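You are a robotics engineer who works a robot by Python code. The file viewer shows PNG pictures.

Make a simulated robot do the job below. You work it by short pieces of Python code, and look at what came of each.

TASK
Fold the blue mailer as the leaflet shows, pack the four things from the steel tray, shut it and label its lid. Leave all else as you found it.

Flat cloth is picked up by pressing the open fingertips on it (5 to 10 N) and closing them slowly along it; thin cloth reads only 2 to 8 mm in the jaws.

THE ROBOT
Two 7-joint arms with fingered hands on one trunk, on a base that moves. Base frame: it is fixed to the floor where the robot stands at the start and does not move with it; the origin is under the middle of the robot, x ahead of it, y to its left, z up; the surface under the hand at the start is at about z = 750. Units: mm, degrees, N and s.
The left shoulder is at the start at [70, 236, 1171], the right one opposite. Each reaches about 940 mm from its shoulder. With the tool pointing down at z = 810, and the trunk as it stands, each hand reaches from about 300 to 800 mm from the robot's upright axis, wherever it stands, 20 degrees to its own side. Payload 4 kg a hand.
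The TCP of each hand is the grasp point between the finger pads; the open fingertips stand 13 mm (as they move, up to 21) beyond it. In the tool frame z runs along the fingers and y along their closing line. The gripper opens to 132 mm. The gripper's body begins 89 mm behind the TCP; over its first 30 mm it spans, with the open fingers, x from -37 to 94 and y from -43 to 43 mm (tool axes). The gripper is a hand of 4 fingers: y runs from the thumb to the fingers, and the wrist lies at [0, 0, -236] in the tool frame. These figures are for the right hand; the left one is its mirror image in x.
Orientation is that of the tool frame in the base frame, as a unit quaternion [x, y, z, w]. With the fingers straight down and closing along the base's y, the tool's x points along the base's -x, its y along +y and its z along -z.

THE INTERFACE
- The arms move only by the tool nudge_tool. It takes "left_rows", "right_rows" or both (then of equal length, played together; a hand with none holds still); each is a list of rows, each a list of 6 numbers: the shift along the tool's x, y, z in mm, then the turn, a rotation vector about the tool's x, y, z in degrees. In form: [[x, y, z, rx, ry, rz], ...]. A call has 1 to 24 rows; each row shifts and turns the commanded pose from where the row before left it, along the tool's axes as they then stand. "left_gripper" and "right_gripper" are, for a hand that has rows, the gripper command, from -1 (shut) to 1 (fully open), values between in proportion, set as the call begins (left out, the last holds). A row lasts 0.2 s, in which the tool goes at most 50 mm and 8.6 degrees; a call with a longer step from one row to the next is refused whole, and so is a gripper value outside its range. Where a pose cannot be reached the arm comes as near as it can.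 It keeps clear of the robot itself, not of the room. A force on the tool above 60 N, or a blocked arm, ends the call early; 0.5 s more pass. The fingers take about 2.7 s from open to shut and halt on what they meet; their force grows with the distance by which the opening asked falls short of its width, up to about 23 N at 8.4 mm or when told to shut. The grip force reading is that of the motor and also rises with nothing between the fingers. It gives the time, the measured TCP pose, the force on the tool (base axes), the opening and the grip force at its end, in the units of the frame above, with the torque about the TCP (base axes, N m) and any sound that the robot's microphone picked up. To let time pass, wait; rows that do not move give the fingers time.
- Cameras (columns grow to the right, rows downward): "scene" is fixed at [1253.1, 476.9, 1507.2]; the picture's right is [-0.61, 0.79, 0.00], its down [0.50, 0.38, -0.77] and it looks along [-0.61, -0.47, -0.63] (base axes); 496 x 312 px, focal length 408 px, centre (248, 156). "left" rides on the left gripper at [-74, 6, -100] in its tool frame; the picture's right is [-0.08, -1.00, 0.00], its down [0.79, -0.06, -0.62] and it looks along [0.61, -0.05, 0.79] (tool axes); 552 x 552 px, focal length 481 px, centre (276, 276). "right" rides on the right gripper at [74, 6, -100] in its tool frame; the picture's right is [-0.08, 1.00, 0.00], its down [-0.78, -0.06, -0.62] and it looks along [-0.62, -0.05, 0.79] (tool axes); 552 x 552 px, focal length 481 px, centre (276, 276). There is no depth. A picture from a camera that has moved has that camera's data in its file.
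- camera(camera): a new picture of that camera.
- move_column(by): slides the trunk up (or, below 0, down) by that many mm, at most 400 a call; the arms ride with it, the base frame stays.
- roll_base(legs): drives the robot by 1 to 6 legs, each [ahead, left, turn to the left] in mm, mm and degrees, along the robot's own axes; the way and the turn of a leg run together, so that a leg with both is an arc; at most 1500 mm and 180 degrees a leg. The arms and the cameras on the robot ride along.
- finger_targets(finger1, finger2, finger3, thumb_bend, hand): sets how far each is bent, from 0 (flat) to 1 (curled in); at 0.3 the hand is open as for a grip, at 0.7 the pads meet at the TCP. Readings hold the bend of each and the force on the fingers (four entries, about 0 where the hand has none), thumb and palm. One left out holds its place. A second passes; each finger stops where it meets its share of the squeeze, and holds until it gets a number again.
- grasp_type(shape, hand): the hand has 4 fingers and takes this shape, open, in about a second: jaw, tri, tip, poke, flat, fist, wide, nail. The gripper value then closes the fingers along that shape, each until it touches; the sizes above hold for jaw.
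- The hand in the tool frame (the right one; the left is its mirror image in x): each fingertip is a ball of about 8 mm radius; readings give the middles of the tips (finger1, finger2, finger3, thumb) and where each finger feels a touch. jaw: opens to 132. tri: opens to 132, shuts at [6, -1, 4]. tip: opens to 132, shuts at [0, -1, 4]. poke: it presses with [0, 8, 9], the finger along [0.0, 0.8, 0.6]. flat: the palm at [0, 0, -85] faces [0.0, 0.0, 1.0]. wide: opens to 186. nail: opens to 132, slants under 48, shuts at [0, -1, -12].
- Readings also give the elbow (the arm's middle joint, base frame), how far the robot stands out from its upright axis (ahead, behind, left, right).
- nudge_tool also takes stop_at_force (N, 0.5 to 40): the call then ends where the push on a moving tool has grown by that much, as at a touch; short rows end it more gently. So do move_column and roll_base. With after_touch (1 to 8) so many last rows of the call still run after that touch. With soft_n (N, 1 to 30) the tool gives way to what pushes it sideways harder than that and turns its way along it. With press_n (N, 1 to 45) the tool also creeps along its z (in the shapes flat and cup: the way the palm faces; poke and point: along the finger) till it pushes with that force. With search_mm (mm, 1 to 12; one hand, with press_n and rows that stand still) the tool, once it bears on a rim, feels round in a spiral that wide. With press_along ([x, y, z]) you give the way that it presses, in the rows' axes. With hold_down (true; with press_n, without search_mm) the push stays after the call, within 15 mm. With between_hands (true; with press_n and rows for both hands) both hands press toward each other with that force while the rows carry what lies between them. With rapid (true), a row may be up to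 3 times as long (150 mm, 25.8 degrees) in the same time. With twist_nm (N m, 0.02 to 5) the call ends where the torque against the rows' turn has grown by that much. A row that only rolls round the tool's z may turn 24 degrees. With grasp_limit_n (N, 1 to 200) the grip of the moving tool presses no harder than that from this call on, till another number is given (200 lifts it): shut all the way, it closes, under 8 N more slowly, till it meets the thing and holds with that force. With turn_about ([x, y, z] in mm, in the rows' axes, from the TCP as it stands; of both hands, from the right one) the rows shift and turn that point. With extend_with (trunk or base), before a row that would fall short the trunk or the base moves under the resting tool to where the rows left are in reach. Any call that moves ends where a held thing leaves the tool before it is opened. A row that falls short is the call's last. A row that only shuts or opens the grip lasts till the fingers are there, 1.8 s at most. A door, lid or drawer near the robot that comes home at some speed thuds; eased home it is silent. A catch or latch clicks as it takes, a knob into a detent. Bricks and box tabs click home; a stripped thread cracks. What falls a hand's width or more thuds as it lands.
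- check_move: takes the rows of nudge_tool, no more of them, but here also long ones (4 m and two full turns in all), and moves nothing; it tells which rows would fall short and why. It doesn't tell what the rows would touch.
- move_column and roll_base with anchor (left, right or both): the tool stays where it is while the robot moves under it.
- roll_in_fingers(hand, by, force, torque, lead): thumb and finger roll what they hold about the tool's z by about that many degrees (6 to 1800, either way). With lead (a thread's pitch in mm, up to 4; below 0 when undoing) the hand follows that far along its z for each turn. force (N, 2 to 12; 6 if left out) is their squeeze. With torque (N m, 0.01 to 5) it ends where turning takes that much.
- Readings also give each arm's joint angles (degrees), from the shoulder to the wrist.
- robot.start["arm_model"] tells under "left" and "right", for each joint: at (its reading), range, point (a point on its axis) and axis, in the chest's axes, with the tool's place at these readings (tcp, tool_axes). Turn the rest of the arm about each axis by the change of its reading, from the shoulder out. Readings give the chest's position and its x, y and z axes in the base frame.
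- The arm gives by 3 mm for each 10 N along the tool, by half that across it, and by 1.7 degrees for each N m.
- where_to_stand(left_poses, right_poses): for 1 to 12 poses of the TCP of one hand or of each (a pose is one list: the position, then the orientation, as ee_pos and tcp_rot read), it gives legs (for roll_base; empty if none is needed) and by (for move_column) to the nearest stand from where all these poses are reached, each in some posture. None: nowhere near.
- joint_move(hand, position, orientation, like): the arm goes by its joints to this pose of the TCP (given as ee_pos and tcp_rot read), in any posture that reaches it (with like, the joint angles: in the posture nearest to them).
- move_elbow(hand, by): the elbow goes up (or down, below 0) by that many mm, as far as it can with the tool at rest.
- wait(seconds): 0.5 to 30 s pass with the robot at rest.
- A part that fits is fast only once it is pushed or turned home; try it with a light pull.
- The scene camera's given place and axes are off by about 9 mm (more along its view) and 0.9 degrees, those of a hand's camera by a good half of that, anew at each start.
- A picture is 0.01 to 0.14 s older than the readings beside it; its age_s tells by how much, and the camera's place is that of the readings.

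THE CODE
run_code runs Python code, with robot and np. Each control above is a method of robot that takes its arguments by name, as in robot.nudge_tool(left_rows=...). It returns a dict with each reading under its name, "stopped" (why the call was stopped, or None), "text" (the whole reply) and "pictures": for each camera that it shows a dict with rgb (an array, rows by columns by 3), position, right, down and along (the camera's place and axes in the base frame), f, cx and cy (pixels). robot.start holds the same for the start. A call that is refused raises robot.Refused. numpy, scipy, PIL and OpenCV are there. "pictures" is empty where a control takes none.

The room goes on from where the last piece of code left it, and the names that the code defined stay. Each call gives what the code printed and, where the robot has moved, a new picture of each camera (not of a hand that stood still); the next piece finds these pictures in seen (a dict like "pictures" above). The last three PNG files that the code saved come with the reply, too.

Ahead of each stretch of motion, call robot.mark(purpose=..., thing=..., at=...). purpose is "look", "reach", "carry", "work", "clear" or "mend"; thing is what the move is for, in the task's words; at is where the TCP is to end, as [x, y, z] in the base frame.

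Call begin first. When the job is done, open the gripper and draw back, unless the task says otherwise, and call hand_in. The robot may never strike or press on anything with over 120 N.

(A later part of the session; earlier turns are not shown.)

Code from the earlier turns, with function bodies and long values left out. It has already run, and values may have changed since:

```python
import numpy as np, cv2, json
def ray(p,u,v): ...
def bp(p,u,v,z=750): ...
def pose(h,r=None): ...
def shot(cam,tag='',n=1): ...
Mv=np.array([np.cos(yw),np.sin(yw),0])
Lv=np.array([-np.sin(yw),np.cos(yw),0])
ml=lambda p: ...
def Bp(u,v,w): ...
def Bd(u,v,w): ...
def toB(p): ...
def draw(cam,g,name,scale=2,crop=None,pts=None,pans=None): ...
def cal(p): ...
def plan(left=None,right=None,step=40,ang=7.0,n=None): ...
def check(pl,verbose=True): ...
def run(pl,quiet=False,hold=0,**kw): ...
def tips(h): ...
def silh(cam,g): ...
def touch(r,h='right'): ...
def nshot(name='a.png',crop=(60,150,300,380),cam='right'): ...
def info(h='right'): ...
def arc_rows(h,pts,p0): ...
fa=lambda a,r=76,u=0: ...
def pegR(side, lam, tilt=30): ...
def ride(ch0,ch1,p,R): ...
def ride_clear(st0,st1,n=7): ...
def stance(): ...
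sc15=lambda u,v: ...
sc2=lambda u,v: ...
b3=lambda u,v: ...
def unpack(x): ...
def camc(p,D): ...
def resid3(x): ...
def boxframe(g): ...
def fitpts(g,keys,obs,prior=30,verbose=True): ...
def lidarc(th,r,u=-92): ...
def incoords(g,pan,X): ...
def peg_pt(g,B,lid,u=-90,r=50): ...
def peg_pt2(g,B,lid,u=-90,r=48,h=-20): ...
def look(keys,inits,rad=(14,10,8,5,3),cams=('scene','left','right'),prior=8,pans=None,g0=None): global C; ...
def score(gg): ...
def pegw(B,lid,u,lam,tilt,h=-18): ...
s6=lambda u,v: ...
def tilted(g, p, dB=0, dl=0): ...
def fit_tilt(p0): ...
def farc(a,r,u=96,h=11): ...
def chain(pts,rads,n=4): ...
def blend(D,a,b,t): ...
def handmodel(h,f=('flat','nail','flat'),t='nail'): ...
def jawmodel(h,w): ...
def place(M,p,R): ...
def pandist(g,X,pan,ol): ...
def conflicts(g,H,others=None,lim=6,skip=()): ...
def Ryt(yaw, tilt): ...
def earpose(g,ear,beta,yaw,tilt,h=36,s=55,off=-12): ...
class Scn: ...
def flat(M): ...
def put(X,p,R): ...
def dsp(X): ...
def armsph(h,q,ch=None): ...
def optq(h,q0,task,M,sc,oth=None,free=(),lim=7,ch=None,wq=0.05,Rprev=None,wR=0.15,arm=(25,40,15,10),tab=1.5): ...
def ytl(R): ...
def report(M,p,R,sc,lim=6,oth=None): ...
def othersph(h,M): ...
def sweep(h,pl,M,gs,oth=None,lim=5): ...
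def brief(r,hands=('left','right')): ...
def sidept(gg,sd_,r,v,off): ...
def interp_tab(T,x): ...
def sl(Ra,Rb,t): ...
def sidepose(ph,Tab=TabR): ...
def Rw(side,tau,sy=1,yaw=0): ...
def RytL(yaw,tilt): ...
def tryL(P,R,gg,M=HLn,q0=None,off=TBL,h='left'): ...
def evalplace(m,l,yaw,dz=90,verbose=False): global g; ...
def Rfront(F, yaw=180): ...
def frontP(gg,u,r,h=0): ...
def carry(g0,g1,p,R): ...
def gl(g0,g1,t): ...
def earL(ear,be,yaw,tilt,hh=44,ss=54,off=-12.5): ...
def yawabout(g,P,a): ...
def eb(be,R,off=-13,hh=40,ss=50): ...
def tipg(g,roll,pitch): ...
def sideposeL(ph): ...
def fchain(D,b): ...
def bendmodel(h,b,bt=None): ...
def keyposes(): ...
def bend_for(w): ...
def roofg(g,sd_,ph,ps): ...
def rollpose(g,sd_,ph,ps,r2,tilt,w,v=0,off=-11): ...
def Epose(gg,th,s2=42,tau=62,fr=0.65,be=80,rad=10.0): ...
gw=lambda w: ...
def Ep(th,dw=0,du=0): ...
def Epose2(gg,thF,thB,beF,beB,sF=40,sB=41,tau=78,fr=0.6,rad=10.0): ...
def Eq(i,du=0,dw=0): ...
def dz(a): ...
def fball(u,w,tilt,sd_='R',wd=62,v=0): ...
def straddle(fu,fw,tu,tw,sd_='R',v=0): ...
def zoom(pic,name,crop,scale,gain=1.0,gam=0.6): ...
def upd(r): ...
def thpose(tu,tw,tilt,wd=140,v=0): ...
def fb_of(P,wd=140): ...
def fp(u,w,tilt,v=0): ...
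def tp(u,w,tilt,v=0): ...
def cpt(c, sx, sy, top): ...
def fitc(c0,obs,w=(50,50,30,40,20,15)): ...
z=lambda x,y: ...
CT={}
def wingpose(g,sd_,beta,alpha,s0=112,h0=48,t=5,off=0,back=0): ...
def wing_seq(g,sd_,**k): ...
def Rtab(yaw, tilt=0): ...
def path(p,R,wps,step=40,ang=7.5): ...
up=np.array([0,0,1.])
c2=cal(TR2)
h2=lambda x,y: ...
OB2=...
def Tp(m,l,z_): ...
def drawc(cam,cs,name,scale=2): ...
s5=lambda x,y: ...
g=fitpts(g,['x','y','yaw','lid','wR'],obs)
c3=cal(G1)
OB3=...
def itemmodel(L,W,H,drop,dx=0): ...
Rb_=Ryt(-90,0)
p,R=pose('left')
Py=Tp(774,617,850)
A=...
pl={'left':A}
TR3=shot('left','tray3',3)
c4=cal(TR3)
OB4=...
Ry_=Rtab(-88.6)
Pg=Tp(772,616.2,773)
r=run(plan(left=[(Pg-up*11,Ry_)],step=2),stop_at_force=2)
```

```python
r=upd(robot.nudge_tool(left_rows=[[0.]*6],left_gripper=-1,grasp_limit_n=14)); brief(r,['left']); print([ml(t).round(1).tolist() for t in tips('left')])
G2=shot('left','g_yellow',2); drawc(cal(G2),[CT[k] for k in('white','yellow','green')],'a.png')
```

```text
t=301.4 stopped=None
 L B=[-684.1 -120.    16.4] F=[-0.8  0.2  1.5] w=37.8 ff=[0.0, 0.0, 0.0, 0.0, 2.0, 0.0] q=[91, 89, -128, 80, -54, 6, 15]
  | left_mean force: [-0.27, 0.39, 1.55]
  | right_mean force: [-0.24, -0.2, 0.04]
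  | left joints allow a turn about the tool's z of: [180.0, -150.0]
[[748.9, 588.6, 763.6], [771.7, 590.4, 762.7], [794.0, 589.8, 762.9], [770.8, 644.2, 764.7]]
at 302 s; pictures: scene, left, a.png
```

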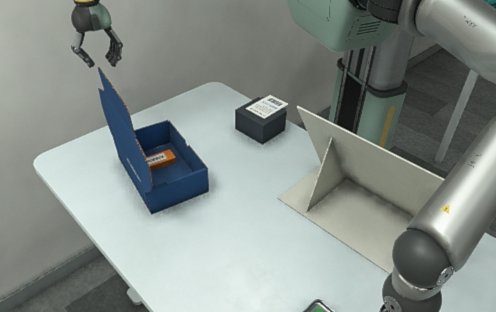

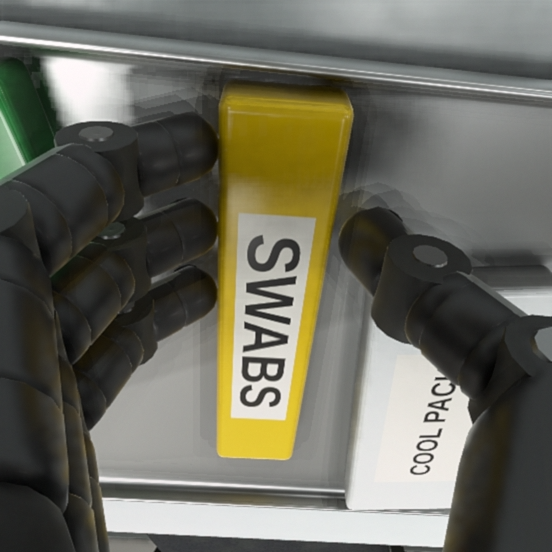

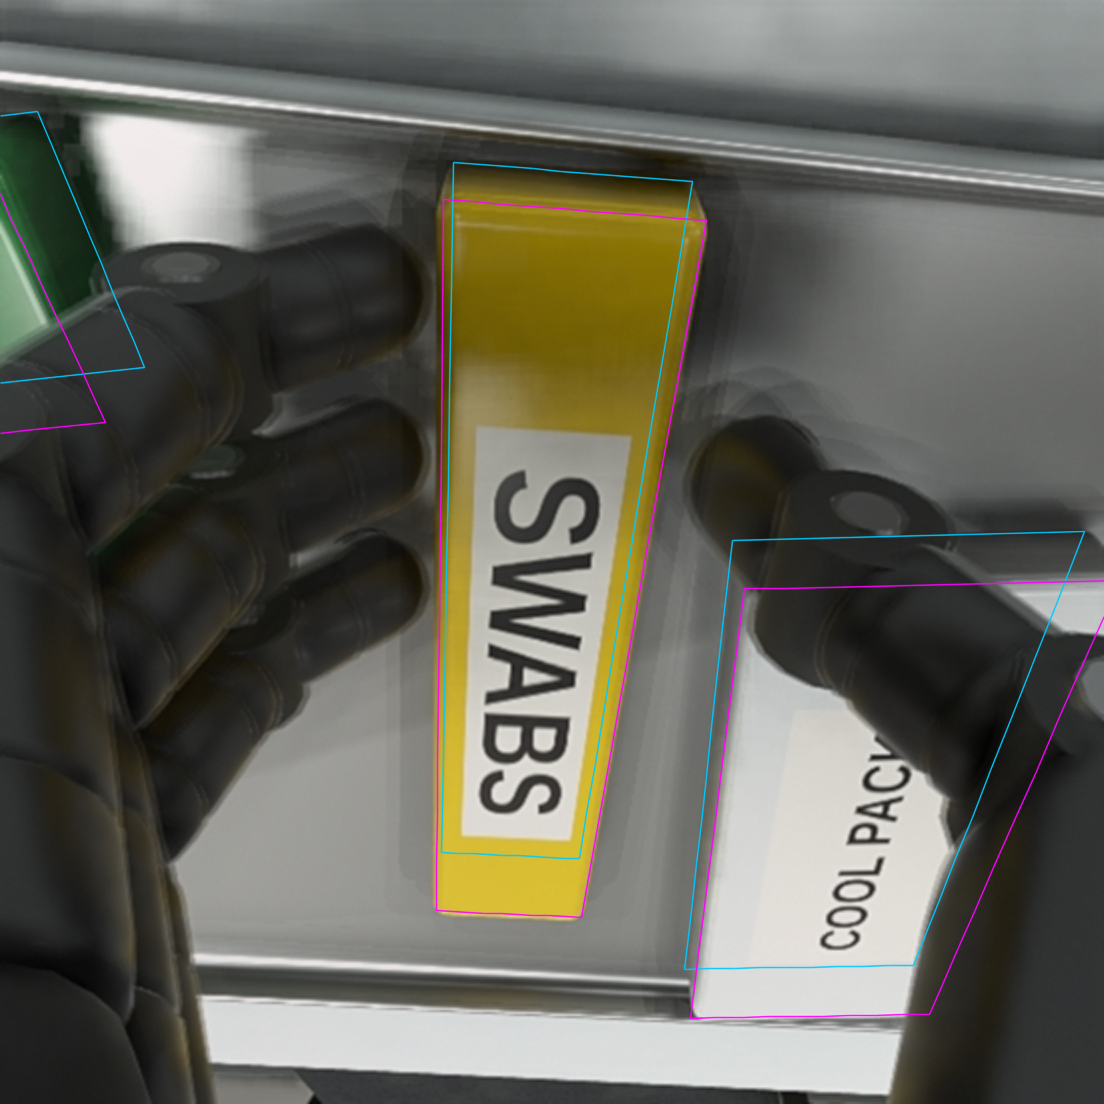

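```python
r=upd(robot.nudge_tool(left_rows=[[0.]*6]*3)); brief(r,['left']); print([ml(t).round(1).tolist() for t in tips('left')])
```

```text
t=302.7 stopped=None
 L B=[-683.8 -119.9   16.1] F=[0.1 0.5 1.3] w=27.5 ff=[4.8, 3.8, 4.0, 0.0, 12.2, 0.0] q=[91, 89, -128, 80, -54, 6, 15]
  | left_mean force: [0.08, 0.44, 1.82]
  | right_mean force: [0.03, -0.16, 0.09]
  | left joints allow a turn about the tool's z of: [180.0, -150.0]
[[749.0, 593.5, 763.0], [772.1, 595.0, 763.1], [794.8, 594.7, 762.7], [771.0, 637.5, 764.5]]
at 303 s; pictures: scene, left
```

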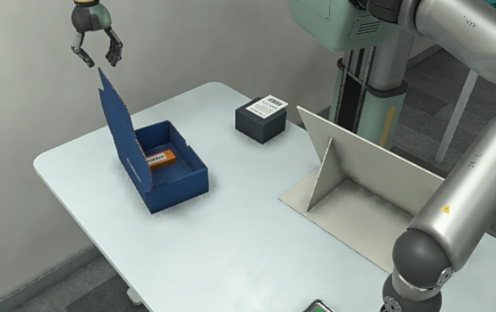

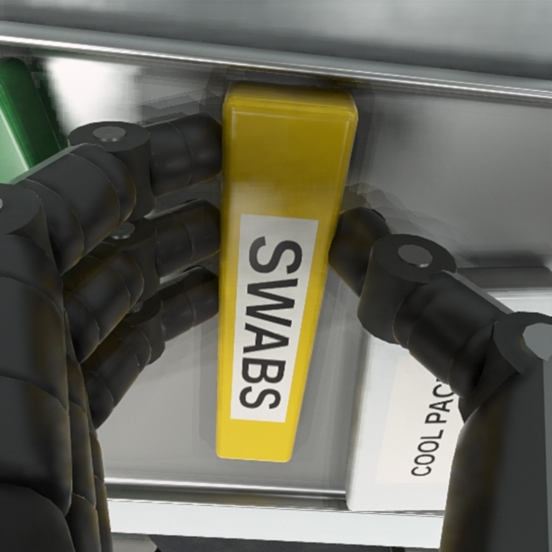

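```python
p,R=pose('left')
wp=[(p+up*20+Mv*2,R,10),(p+up*80+Bd(25,0,0),R,30),(Bp(-480,-85,128),sl(R,Rb_,0.5)),(Bp(-190,-50,128),Rb_),(Bp(0,-40,122),Rb_),(Bp(36,-35,112),Rb_,30),(Bp(44.5,-33,96),Rb_,20)]
pl=plan(left=wp,step=44,ang=7.8); check(pl)
My=dict(bendmodel('left',bend_for(27.5)),item=itemmodel(140,29,13,15,32))
print(toB(p+R@[32,0,0]).round(),toB(cpt(CT['yellow'],0,0,0)).round()); sweep('left',pl,My,g,None,8)
robot.mark(purpose='carry',thing='yellow carton SWABS',at=Bp(44.5,-32,39).round().tolist())
r=run(pl)
Lc=shot('left','pl2',2); draw(cal(Lc),g,'a.png',2); Rc=shot('right','pl2',2); Sc=shot('scene','pl2',3); zoom(Sc,'b.png',(90,90,230,230),7,1.2,0.7)
```

```text
n 22 | every row is in reach
   left err 0.0 q [  96.   -3. -119.   79.  -63.   11.   91.] clear wall/stand/disp/table [400. 105. 194.  78.]
[-691.  -89.   16.] [-692.  -89.    0.]
t=308.1 stopped=None
 L B=[ 44.1 -29.4  97. ] F=[ 0.4 -0.  -0.1] w=27.5 ff=[4.5, 3.6, 4.1, 0.0, 12.1, 0.1] q=[92, -1, -113, 79, -68, 6, 89]
  | left joints allow a turn about the tool's z of: [280.0, -90.0]
at 308 s; pictures: scene, left, a.png, b.png
```

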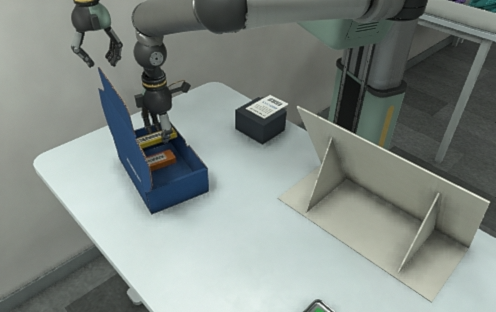

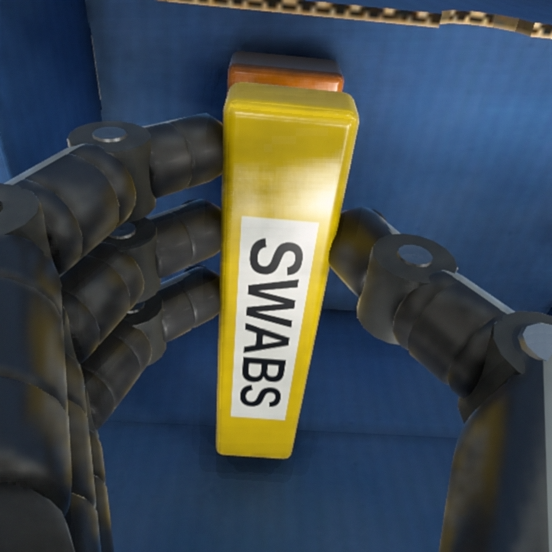

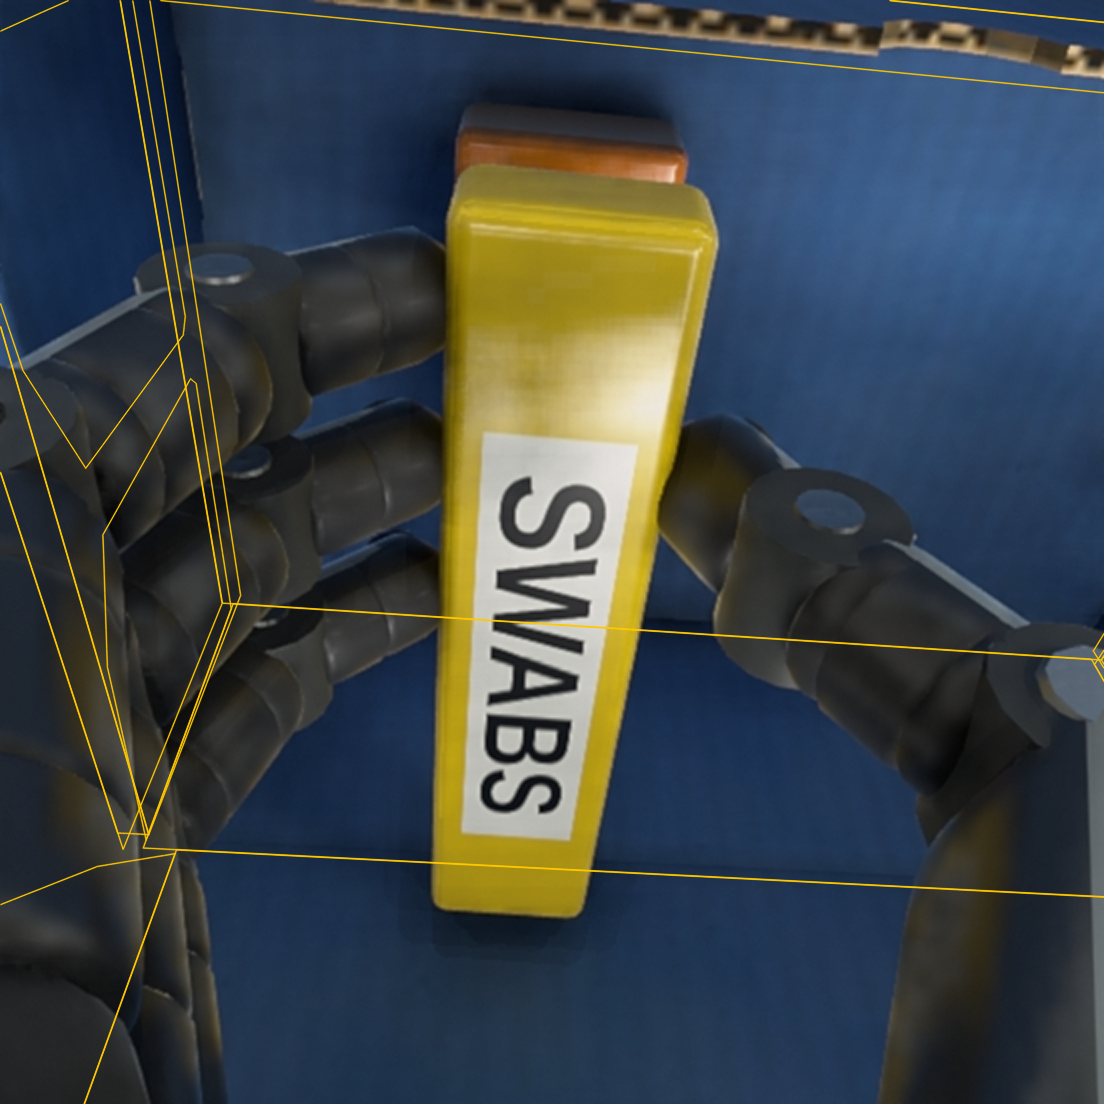

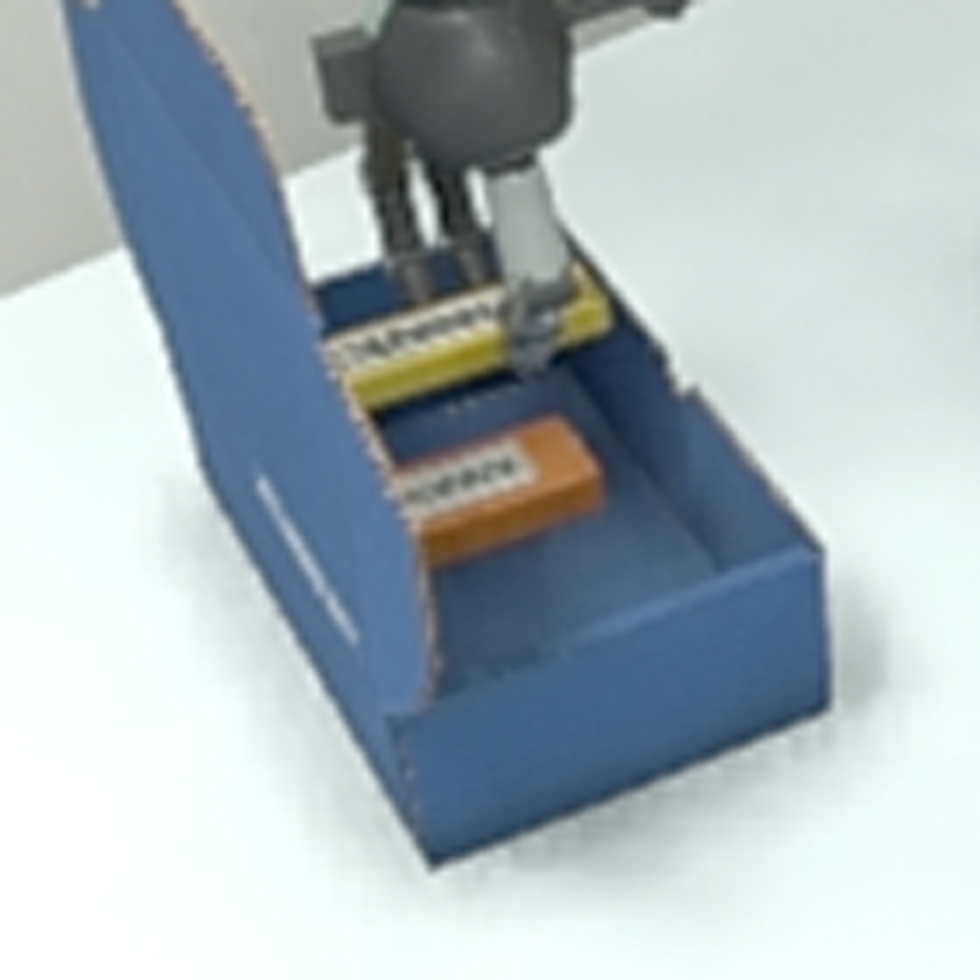

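```python
r=run(plan(left=[(Bp(44.5,-33,82),Rb_,14),(Bp(44.5,-33,47),Rb_,18)]))
if not r['stopped']: r=run(plan(left=[(Bp(44.5,-33,33),Rb_)],step=2.5),stop_at_force=2)
Lc=shot('left','pl2b',1); Sc=shot('scene','pl2b',3); zoom(Sc,'b.png',(90,90,230,230),7,1.2,0.7)
```

```text
t=309.4 stopped=None
 L B=[ 43.1 -33.5  46.4] F=[-0.2 -0.9 -0.1] w=27.5 ff=[4.6, 3.5, 4.1, 0.0, 12.0, 0.1] q=[87, -2, -116, 74, -64, 3, 86]
  | left joints allow a turn about the tool's z of: [280.0, -100.0]
t=311.1 stopped=stopped in row 6 (left hand): the force on the tool changed by as much as was asked; the commanded pose now lies on the row's line, as far along as the tool got
 L B=[ 46.9 -33.1  37.3] F=[ 0.2  0.4 -0.9] w=28.1 ff=[4.5, 3.7, 4.4, 0.0, 12.3, 0.1] q=[86, -3, -116, 73, -64, 3, 85]
  | left joints allow a turn about the tool's z of: [280.0, -100.0]
  | stopped in row 6 (left hand): the force on the tool changed by as much as was asked; the commanded pose now lies on the row's line, as far along as the tool got
at 311 s; pictures: scene, left, b.png
```

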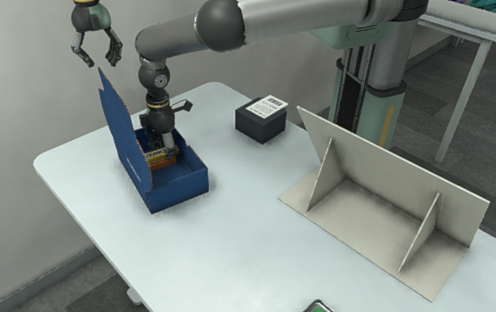

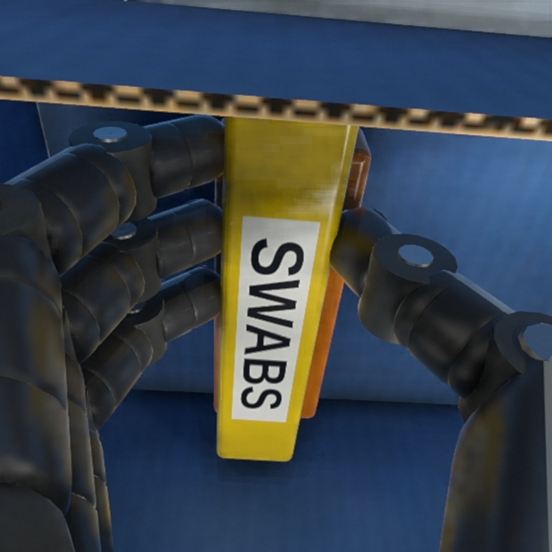

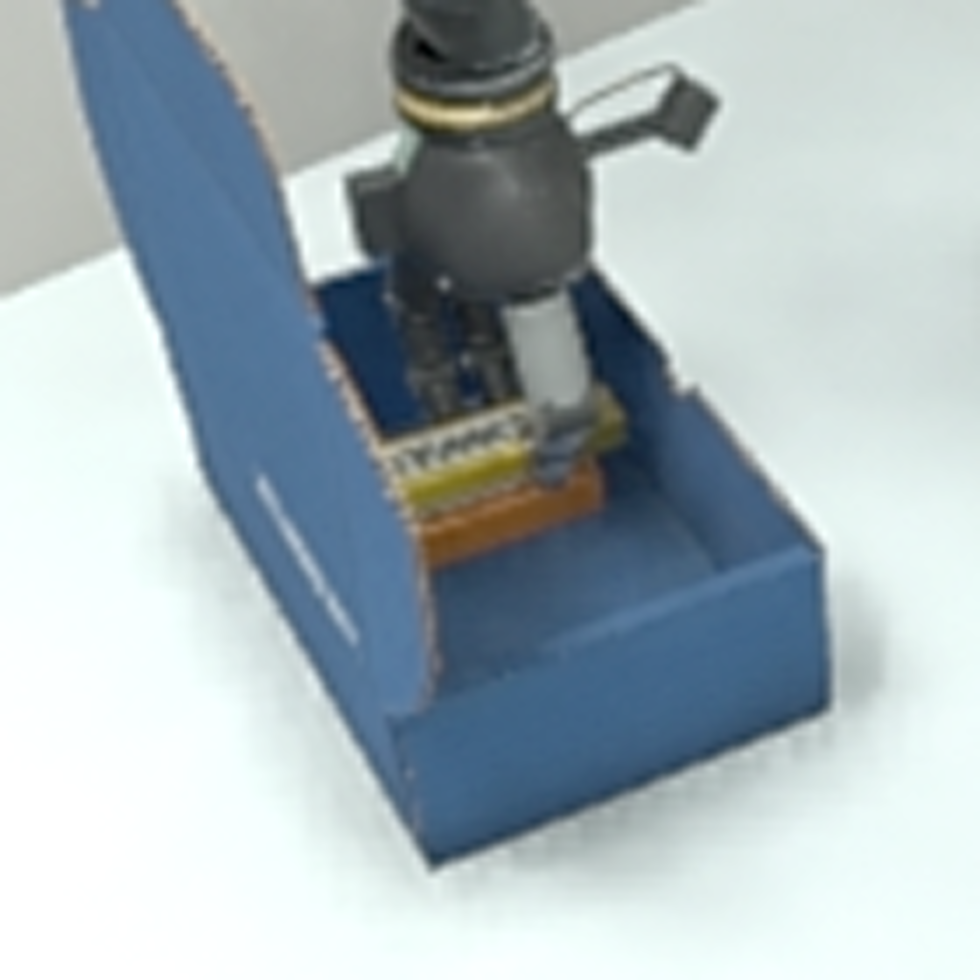

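```python
p,R=pose('left'); Rw_=Rtab(-82.4); Pw=Tp(847,682.5,770)
A=[(p,R),(p+up*0.5,R)]+path(p+up,R,[(p+up*16,R,10),(p+up*58,R,30),(Bp(10,-33,112),R,35),(Bp(-190,-25,118),R),(Tp(835,610,862),Rw_),(Tp(846,675,835),Rw_,35),(Pw+up*30,Rw_,25),(Pw+up*6,Rw_,14)],44,7.8)
pl={'left':A}; check(pl); sweep('left',pl,bendmodel('left',bend_for(46)),g,None,6)
robot.mark(purpose='clear',thing='yellow carton SWABS',at=(p+up*58).round().tolist())
r=run({'left':A[:6]},left_gripper=gw(46))
robot.mark(purpose='reach',thing='white carton COOL PACK',at=Pw.round().tolist())
if not r['stopped']: r=run({'left':A[6:]},left_gripper=gw(74))
print([ml(t).round(1).tolist() for t in tips('left')])
TR4=shot('left','tray4',2); drawc(cal(TR4),[CT[k] for k in('white','green')],'a.png'); Sc=shot('scene','pl2c',3); zoom(Sc,'b.png',(90,90,230,230),7,1.2,0.7)
```

```text
n 28 | every row is in reach
   left err 0.0 q [  76.   72. -121.   45.  -53.   26.   11.] clear wall/stand/disp/table [398. 141. 169.  76.]
t=313.9 stopped=None
 L B=[ 12.4 -33.3 110.7] F=[-0.1 -0.3 -0.3] w=46.0 ff=[0.1, 0.1, 0.1, 0.0, 0.1, 0.0] q=[92, 6, -110, 86, -70, 4, 89]
  | left joints allow a turn about the tool's z of: [280.0, -90.0]
t=319.4 stopped=None
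 L B=[-764.2  -62.3   24.5] F=[-0.6 -0.9 -0.1] w=72.5 ff=[0.1, 0.0, 0.0, 0.0, 0.0, 0.1] q=[79, 73, -121, 47, -54, 25, 11]
  | left joints allow a turn about the tool's z of: [190.0, -180.0]
[[828.2, 634.1, 771.8], [851.2, 637.0, 771.8], [873.7, 639.6, 771.3], [839.4, 728.0, 772.3]]
at 319 s; pictures: scene, left, a.png, b.png
```

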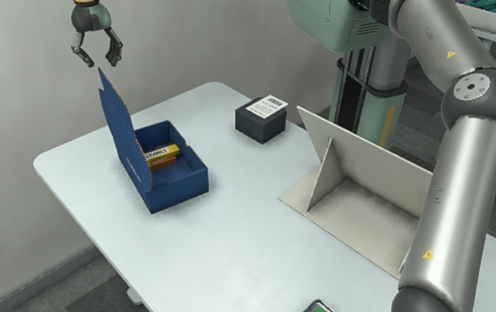

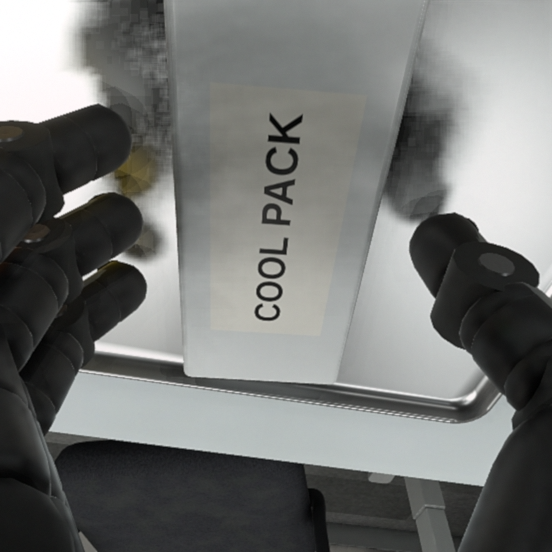

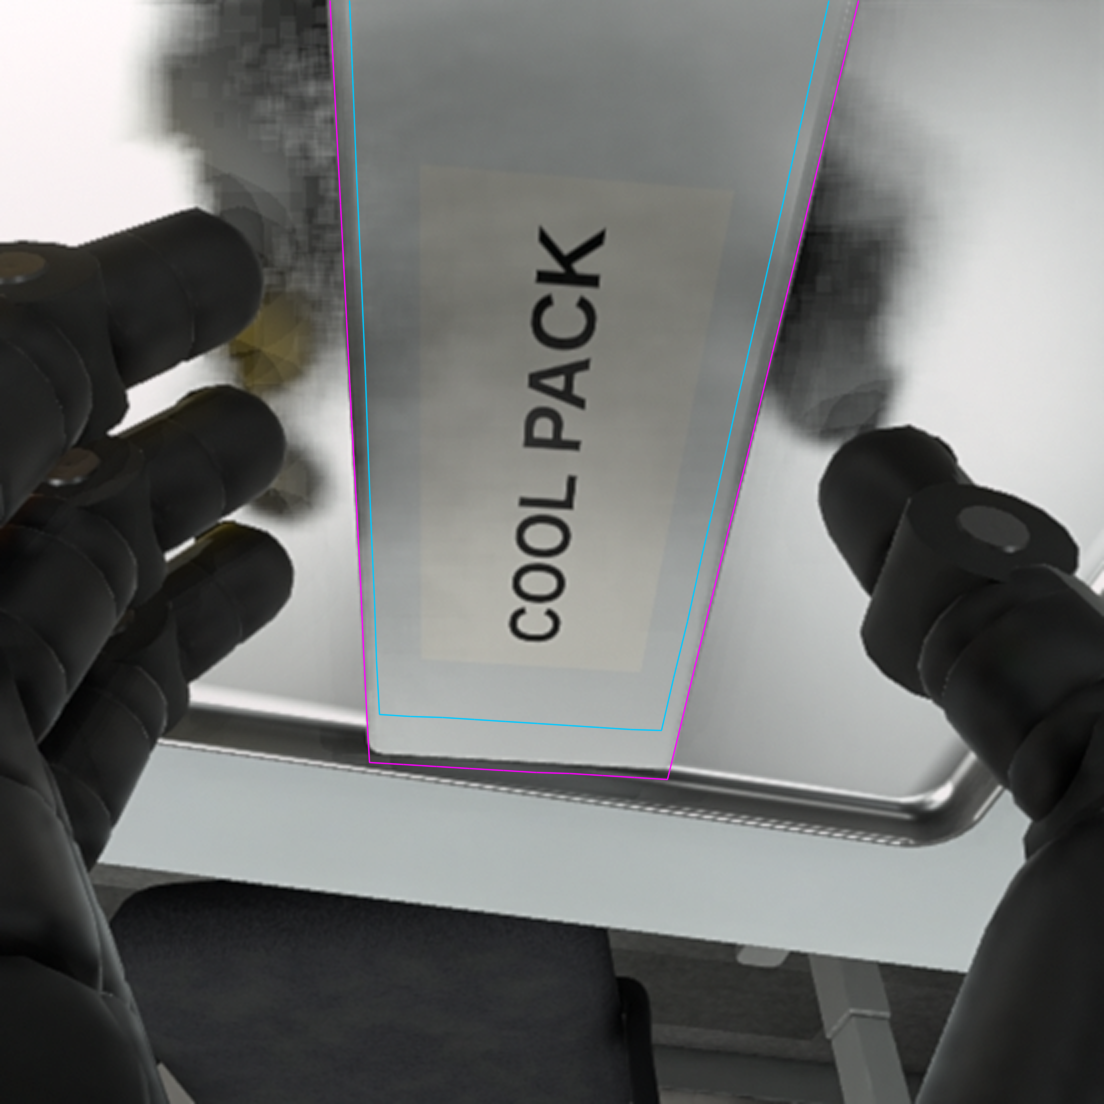

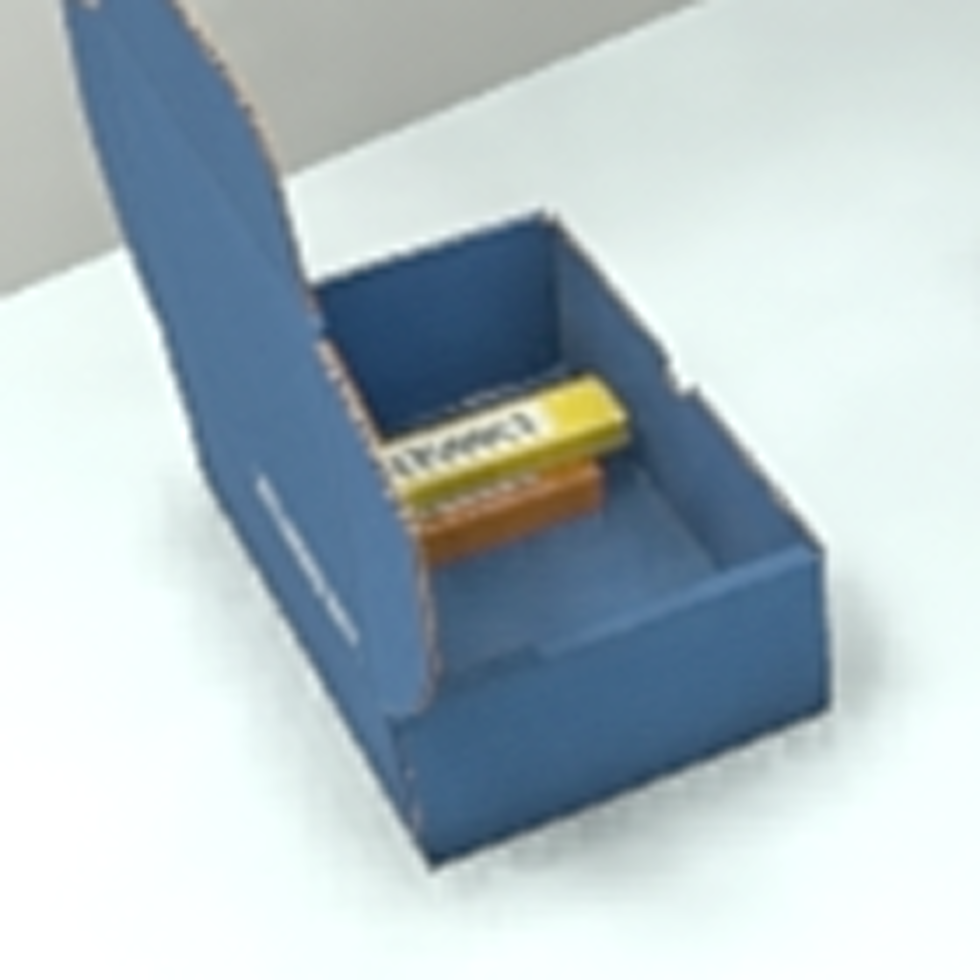

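```python
p,R=pose('left')
r=run(plan(left=[(Tp(846,682.5,763),Rw_)],step=2.5),stop_at_force=2.5); print([ml(t).round(1).tolist() for t in tips('left')])
r=upd(robot.nudge_tool(left_rows=[[0.]*6]*6,left_gripper=-1,grasp_limit_n=16)); brief(r,['left']); print([ml(t).round(1).tolist() for t in tips('left')])
G3=shot('left','g_white',2); drawc(cal(G3),[CT[k] for k in('white','green')],'a.png')
```

```text
t=320.9 stopped=stopped in row 5 (left hand): the force on the tool changed by as much as was asked; the commanded pose now lies on the row's line, as far along as the tool got
 L B=[-763.8  -62.7   16.5] F=[0.2 0.1 0.5] w=72.5 ff=[0.6, 0.0, 0.0, 0.1, 0.1, 0.0] q=[77, 73, -121, 47, -53, 25, 12]
  | left joints allow a turn about the tool's z of: [190.0, -180.0]
  | stopped in row 5 (left hand): the force on the tool changed by as much as was asked; the commanded pose now lies on the row's line, as far along as the tool got
[[827.7, 633.8, 763.4], [850.7, 636.7, 763.5], [873.1, 639.3, 763.2], [839.0, 727.8, 764.6]]
t=323.0 stopped=None
 L B=[-763.9  -62.6   16.8] F=[ 0.6 -0.3  1. ] w=51.2 ff=[5.6, 7.4, 5.4, 0.1, 16.3, 0.0] q=[77, 73, -121, 47, -53, 25, 12]
  | left_mean force: [0.29, -0.09, 1.53]
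  | right_mean force: [0.05, 0.12, 0.0]
  | left joints allow a turn about the tool's z of: [190.0, -180.0]
[[825.9, 644.4, 764.3], [849.6, 647.8, 763.3], [872.0, 650.9, 763.3], [840.7, 716.0, 765.3]]
at 323 s; pictures: scene, left, a.png
```

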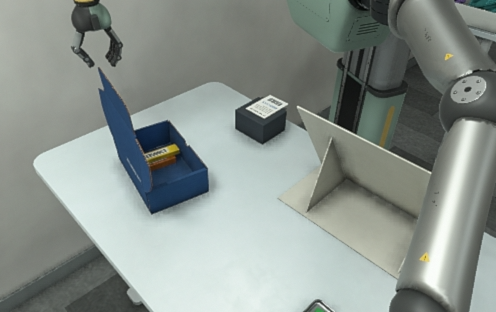

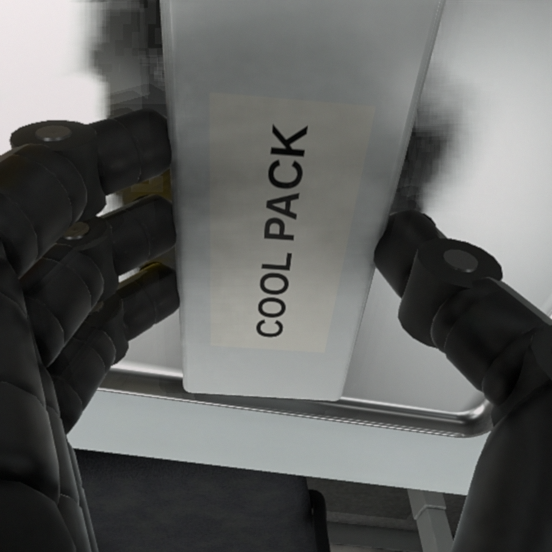

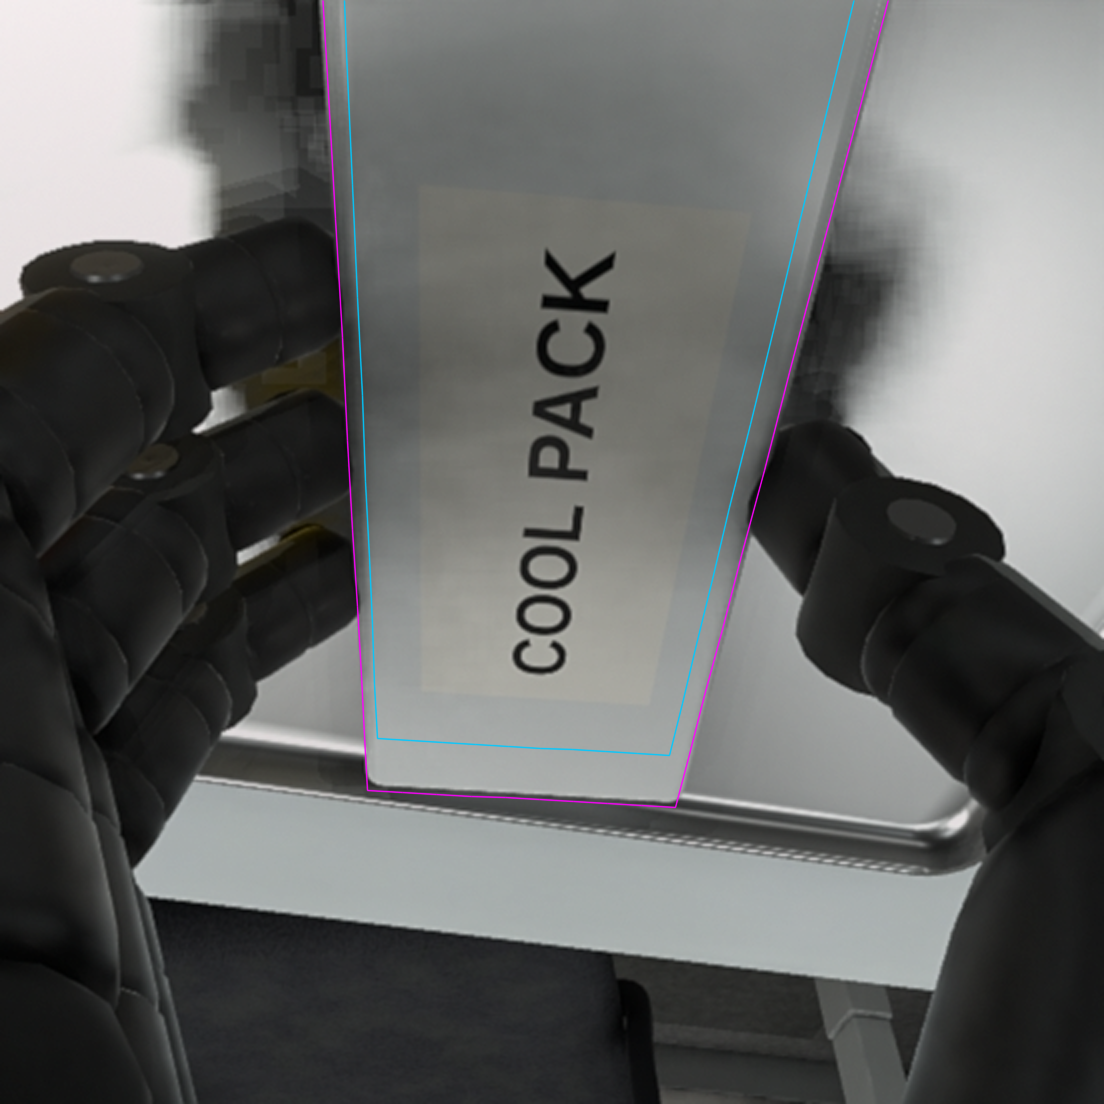

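```python
p,R=pose('left'); w0=r['left_grip_width']
robot.mark(purpose='carry',thing='white carton COOL PACK',at=Bp(-42,-2,15).round().tolist())
r=run(plan(left=[(p+up*14,R)],step=5)); Lc=shot('left','w_up',1); zoom(Lc,'a.png',(0,0,552,552),2,1,0.9)
print(w0,r['left_grip_width'])
```

```text
t=324.0 stopped=None
 L B=[-764.6  -62.6   31.8] F=[ 0.2 -0.2 -0.5] w=51.2 ff=[5.4, 5.8, 5.3, 0.0, 16.2, 0.0] q=[80, 75, -120, 49, -56, 23, 10]
  | left joints allow a turn about the tool's z of: [190.0, -180.0]
51.2 51.2
at 324 s; pictures: scene, left, a.png
```

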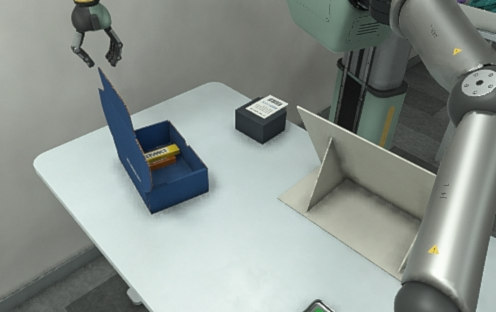

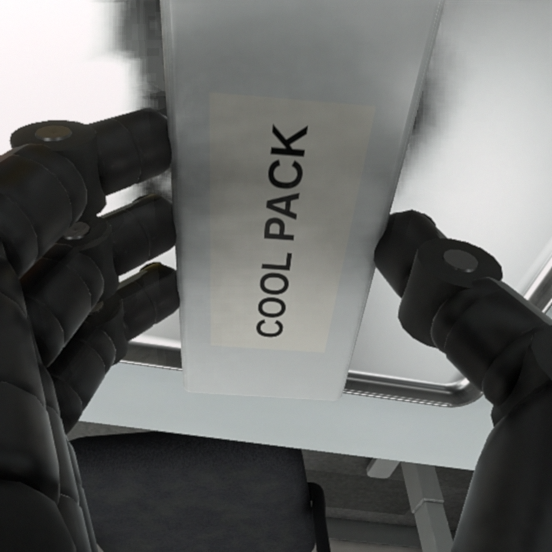

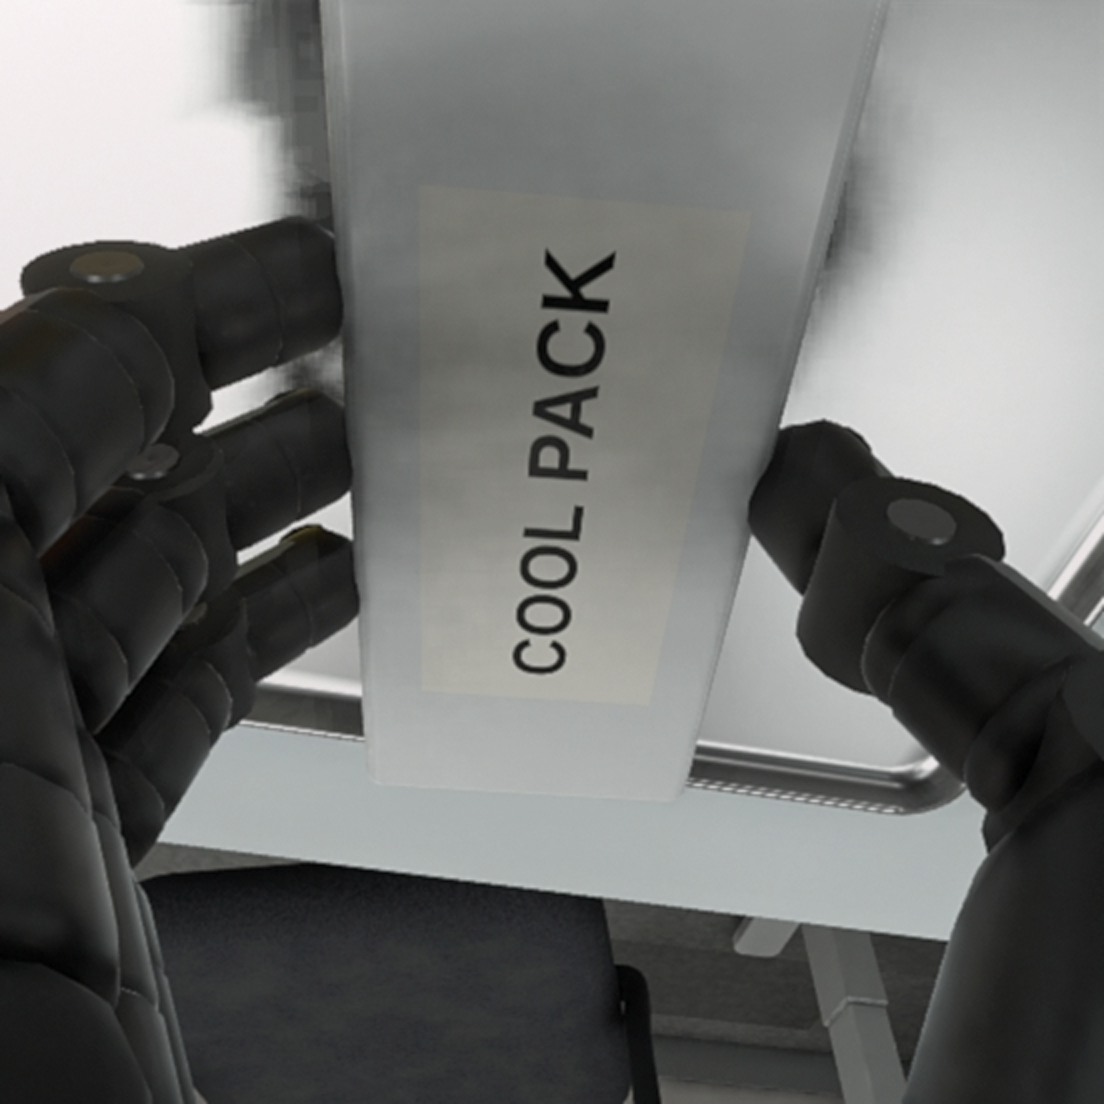

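```python
p,R=pose('left')
wp=[(p+up*45+Bd(25,0,0),R,24),(Bp(-520,-45,108),sl(R,Rb_,0.45),38),(Bp(-200,-18,122),Rb_),(Bp(-80,-8,118),Rb_,34),(Bp(-48,-3,106),Rb_,24),(Bp(-41,-2,85),Rb_,20),(Bp(-41,-2,23),Rb_,20)]
pl=plan(left=wp,step=42,ang=7.8); check(pl)
Mw=dict(bendmodel('left',bend_for(58)),item=itemmodel(131,55,12,15,1)); sweep('left',pl,Mw,g,None,8)
r=run(pl)
if not r['stopped']: r=run(plan(left=[(Bp(-41,-2,10),Rb_)],step=2.5),stop_at_force=2.5)
Lc=shot('left','pl3',1); Sc=shot('scene','pl3',3); zoom(Sc,'b.png',(90,90,230,230),7,1.2,0.7)
```

```text
n 25 | every row is in reach
   left err 0.0 q [  88.    7. -122.   78.  -58.    4.   81.] clear wall/stand/disp/table [477. 147. 214.  75.]
t=331.1 stopped=None
 L B=[-39.5  -2.3  20.8] F=[ 0.7  0.5 -1.6] w=50.8 ff=[5.2, 5.5, 5.1, 0.0, 15.7, 0.0] q=[84, 10, -115, 79, -64, -1, 78]
  | left joints allow a turn about the tool's z of: [270.0, -100.0]
t=332.6 stopped=stopped in row 5 (left hand): the force on the tool changed by as much as was asked; the commanded pose now lies on the row's line, as far along as the tool got
 L B=[-41.1  -2.2  15.9] F=[-0.5 -0.4  0.1] w=50.8 ff=[5.2, 6.2, 5.4, 0.0, 16.5, 0.0] q=[84, 10, -115, 78, -63, -1, 77]
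  | left joints allow a turn about the tool's z of: [270.0, -110.0]
  | stopped in row 5 (left hand): the force on the tool changed by as much as was asked; the commanded pose now lies on the row's line, as far along as the tool got
at 333 s; pictures: scene, left, b.png
```

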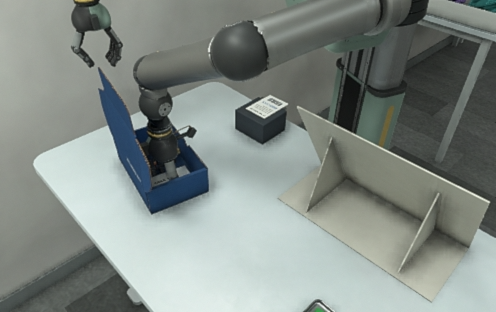

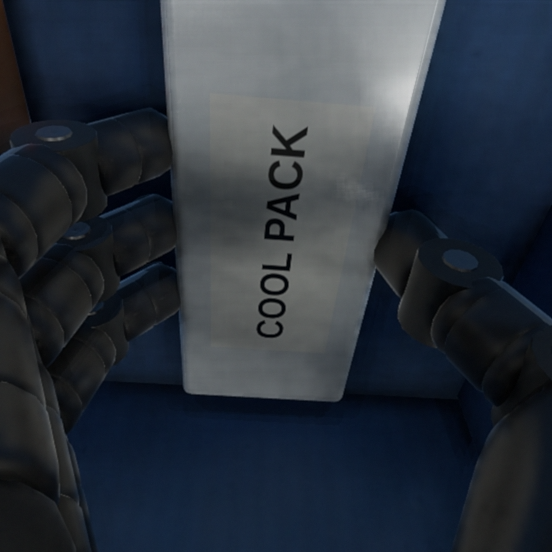

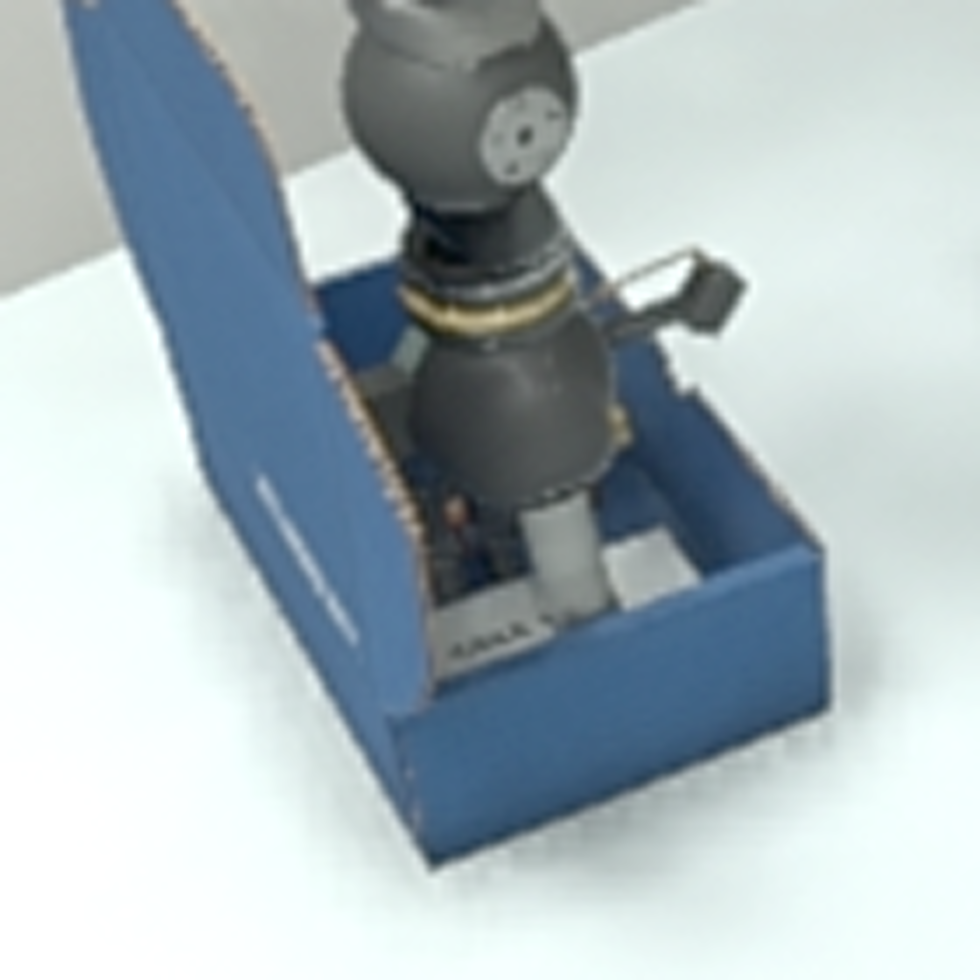

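```python
def plane_line(A,B):
    # two (cam,uv1,uv2): 3D line where their planes meet
    ns=[];ds=[]
    for c,a,b in(A,B):
        n=np.cross(ray(c,*a),ray(c,*b)); n/=np.linalg.norm(n); ns.append(n); ds.append(n@c['position'])
    return lambda l:ml(np.linalg.solve(np.array(ns+[Lv]),np.array(ds+[l])))
cG=cal(G2)
f=plane_line((cG,(0,38),(552,95)),(c2,(552,86),(443.75,220)))
print([f(l).round(1).tolist() for l in(480,520,560,620)])
for nm,uvs in {'fillet inner':[(360+735/4,225/4),(360+690/4,360/4),(360+455/4,635/4)],'wall bottom':[(360+765/4,262/4),(360+440/4,665/4)],'right fillet':[(360+400/4,0),(360+700/4,175/4)]}.items():
    print(nm,[ml(bp(c2,*uv,753)).round(1).tolist() for uv in uvs])
print('right rim top',[ml(bp(c2,*uv,763)).round(1).tolist() for uv in [(360+500/4,0),(360+768/4,160/4)]])
print([ml(cpt(CT['green'],*k)).round(1).tolist() for k in((1,1,1),(-1,1,1),(-1,-1,1),(1,-1,1))])
zoom(G2,'a.png',(0,0,276,200),4,1,0.9); zoom(TR3,'b.png',(0,0,276,130),4,1,0.9)
```

```text
[[728.0, 480.0, 758.4], [727.8, 520.0, 758.5], [727.5, 560.0, 758.5], [727.1, 620.0, 758.6]]
fillet inner [[738.1, 461.6, 753.0], [731.6, 475.2, 753.0], [733.5, 515.1, 753.0]]
wall bottom [[732.0, 463.1, 753.0], [732.5, 519.3, 753.0]]
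right fillet [[787.3, 460.4, 753.0], [745.6, 459.3, 753.0]]
right rim top [[781.8, 456.0, 763.0], [745.6, 455.2, 763.0]]
[[732.7, 552.4, 766.8], [750.9, 470.4, 766.8], [783.2, 477.5, 766.8], [765.0, 559.5, 766.8]]
at 333 s; pictures: a.png, b.png
```

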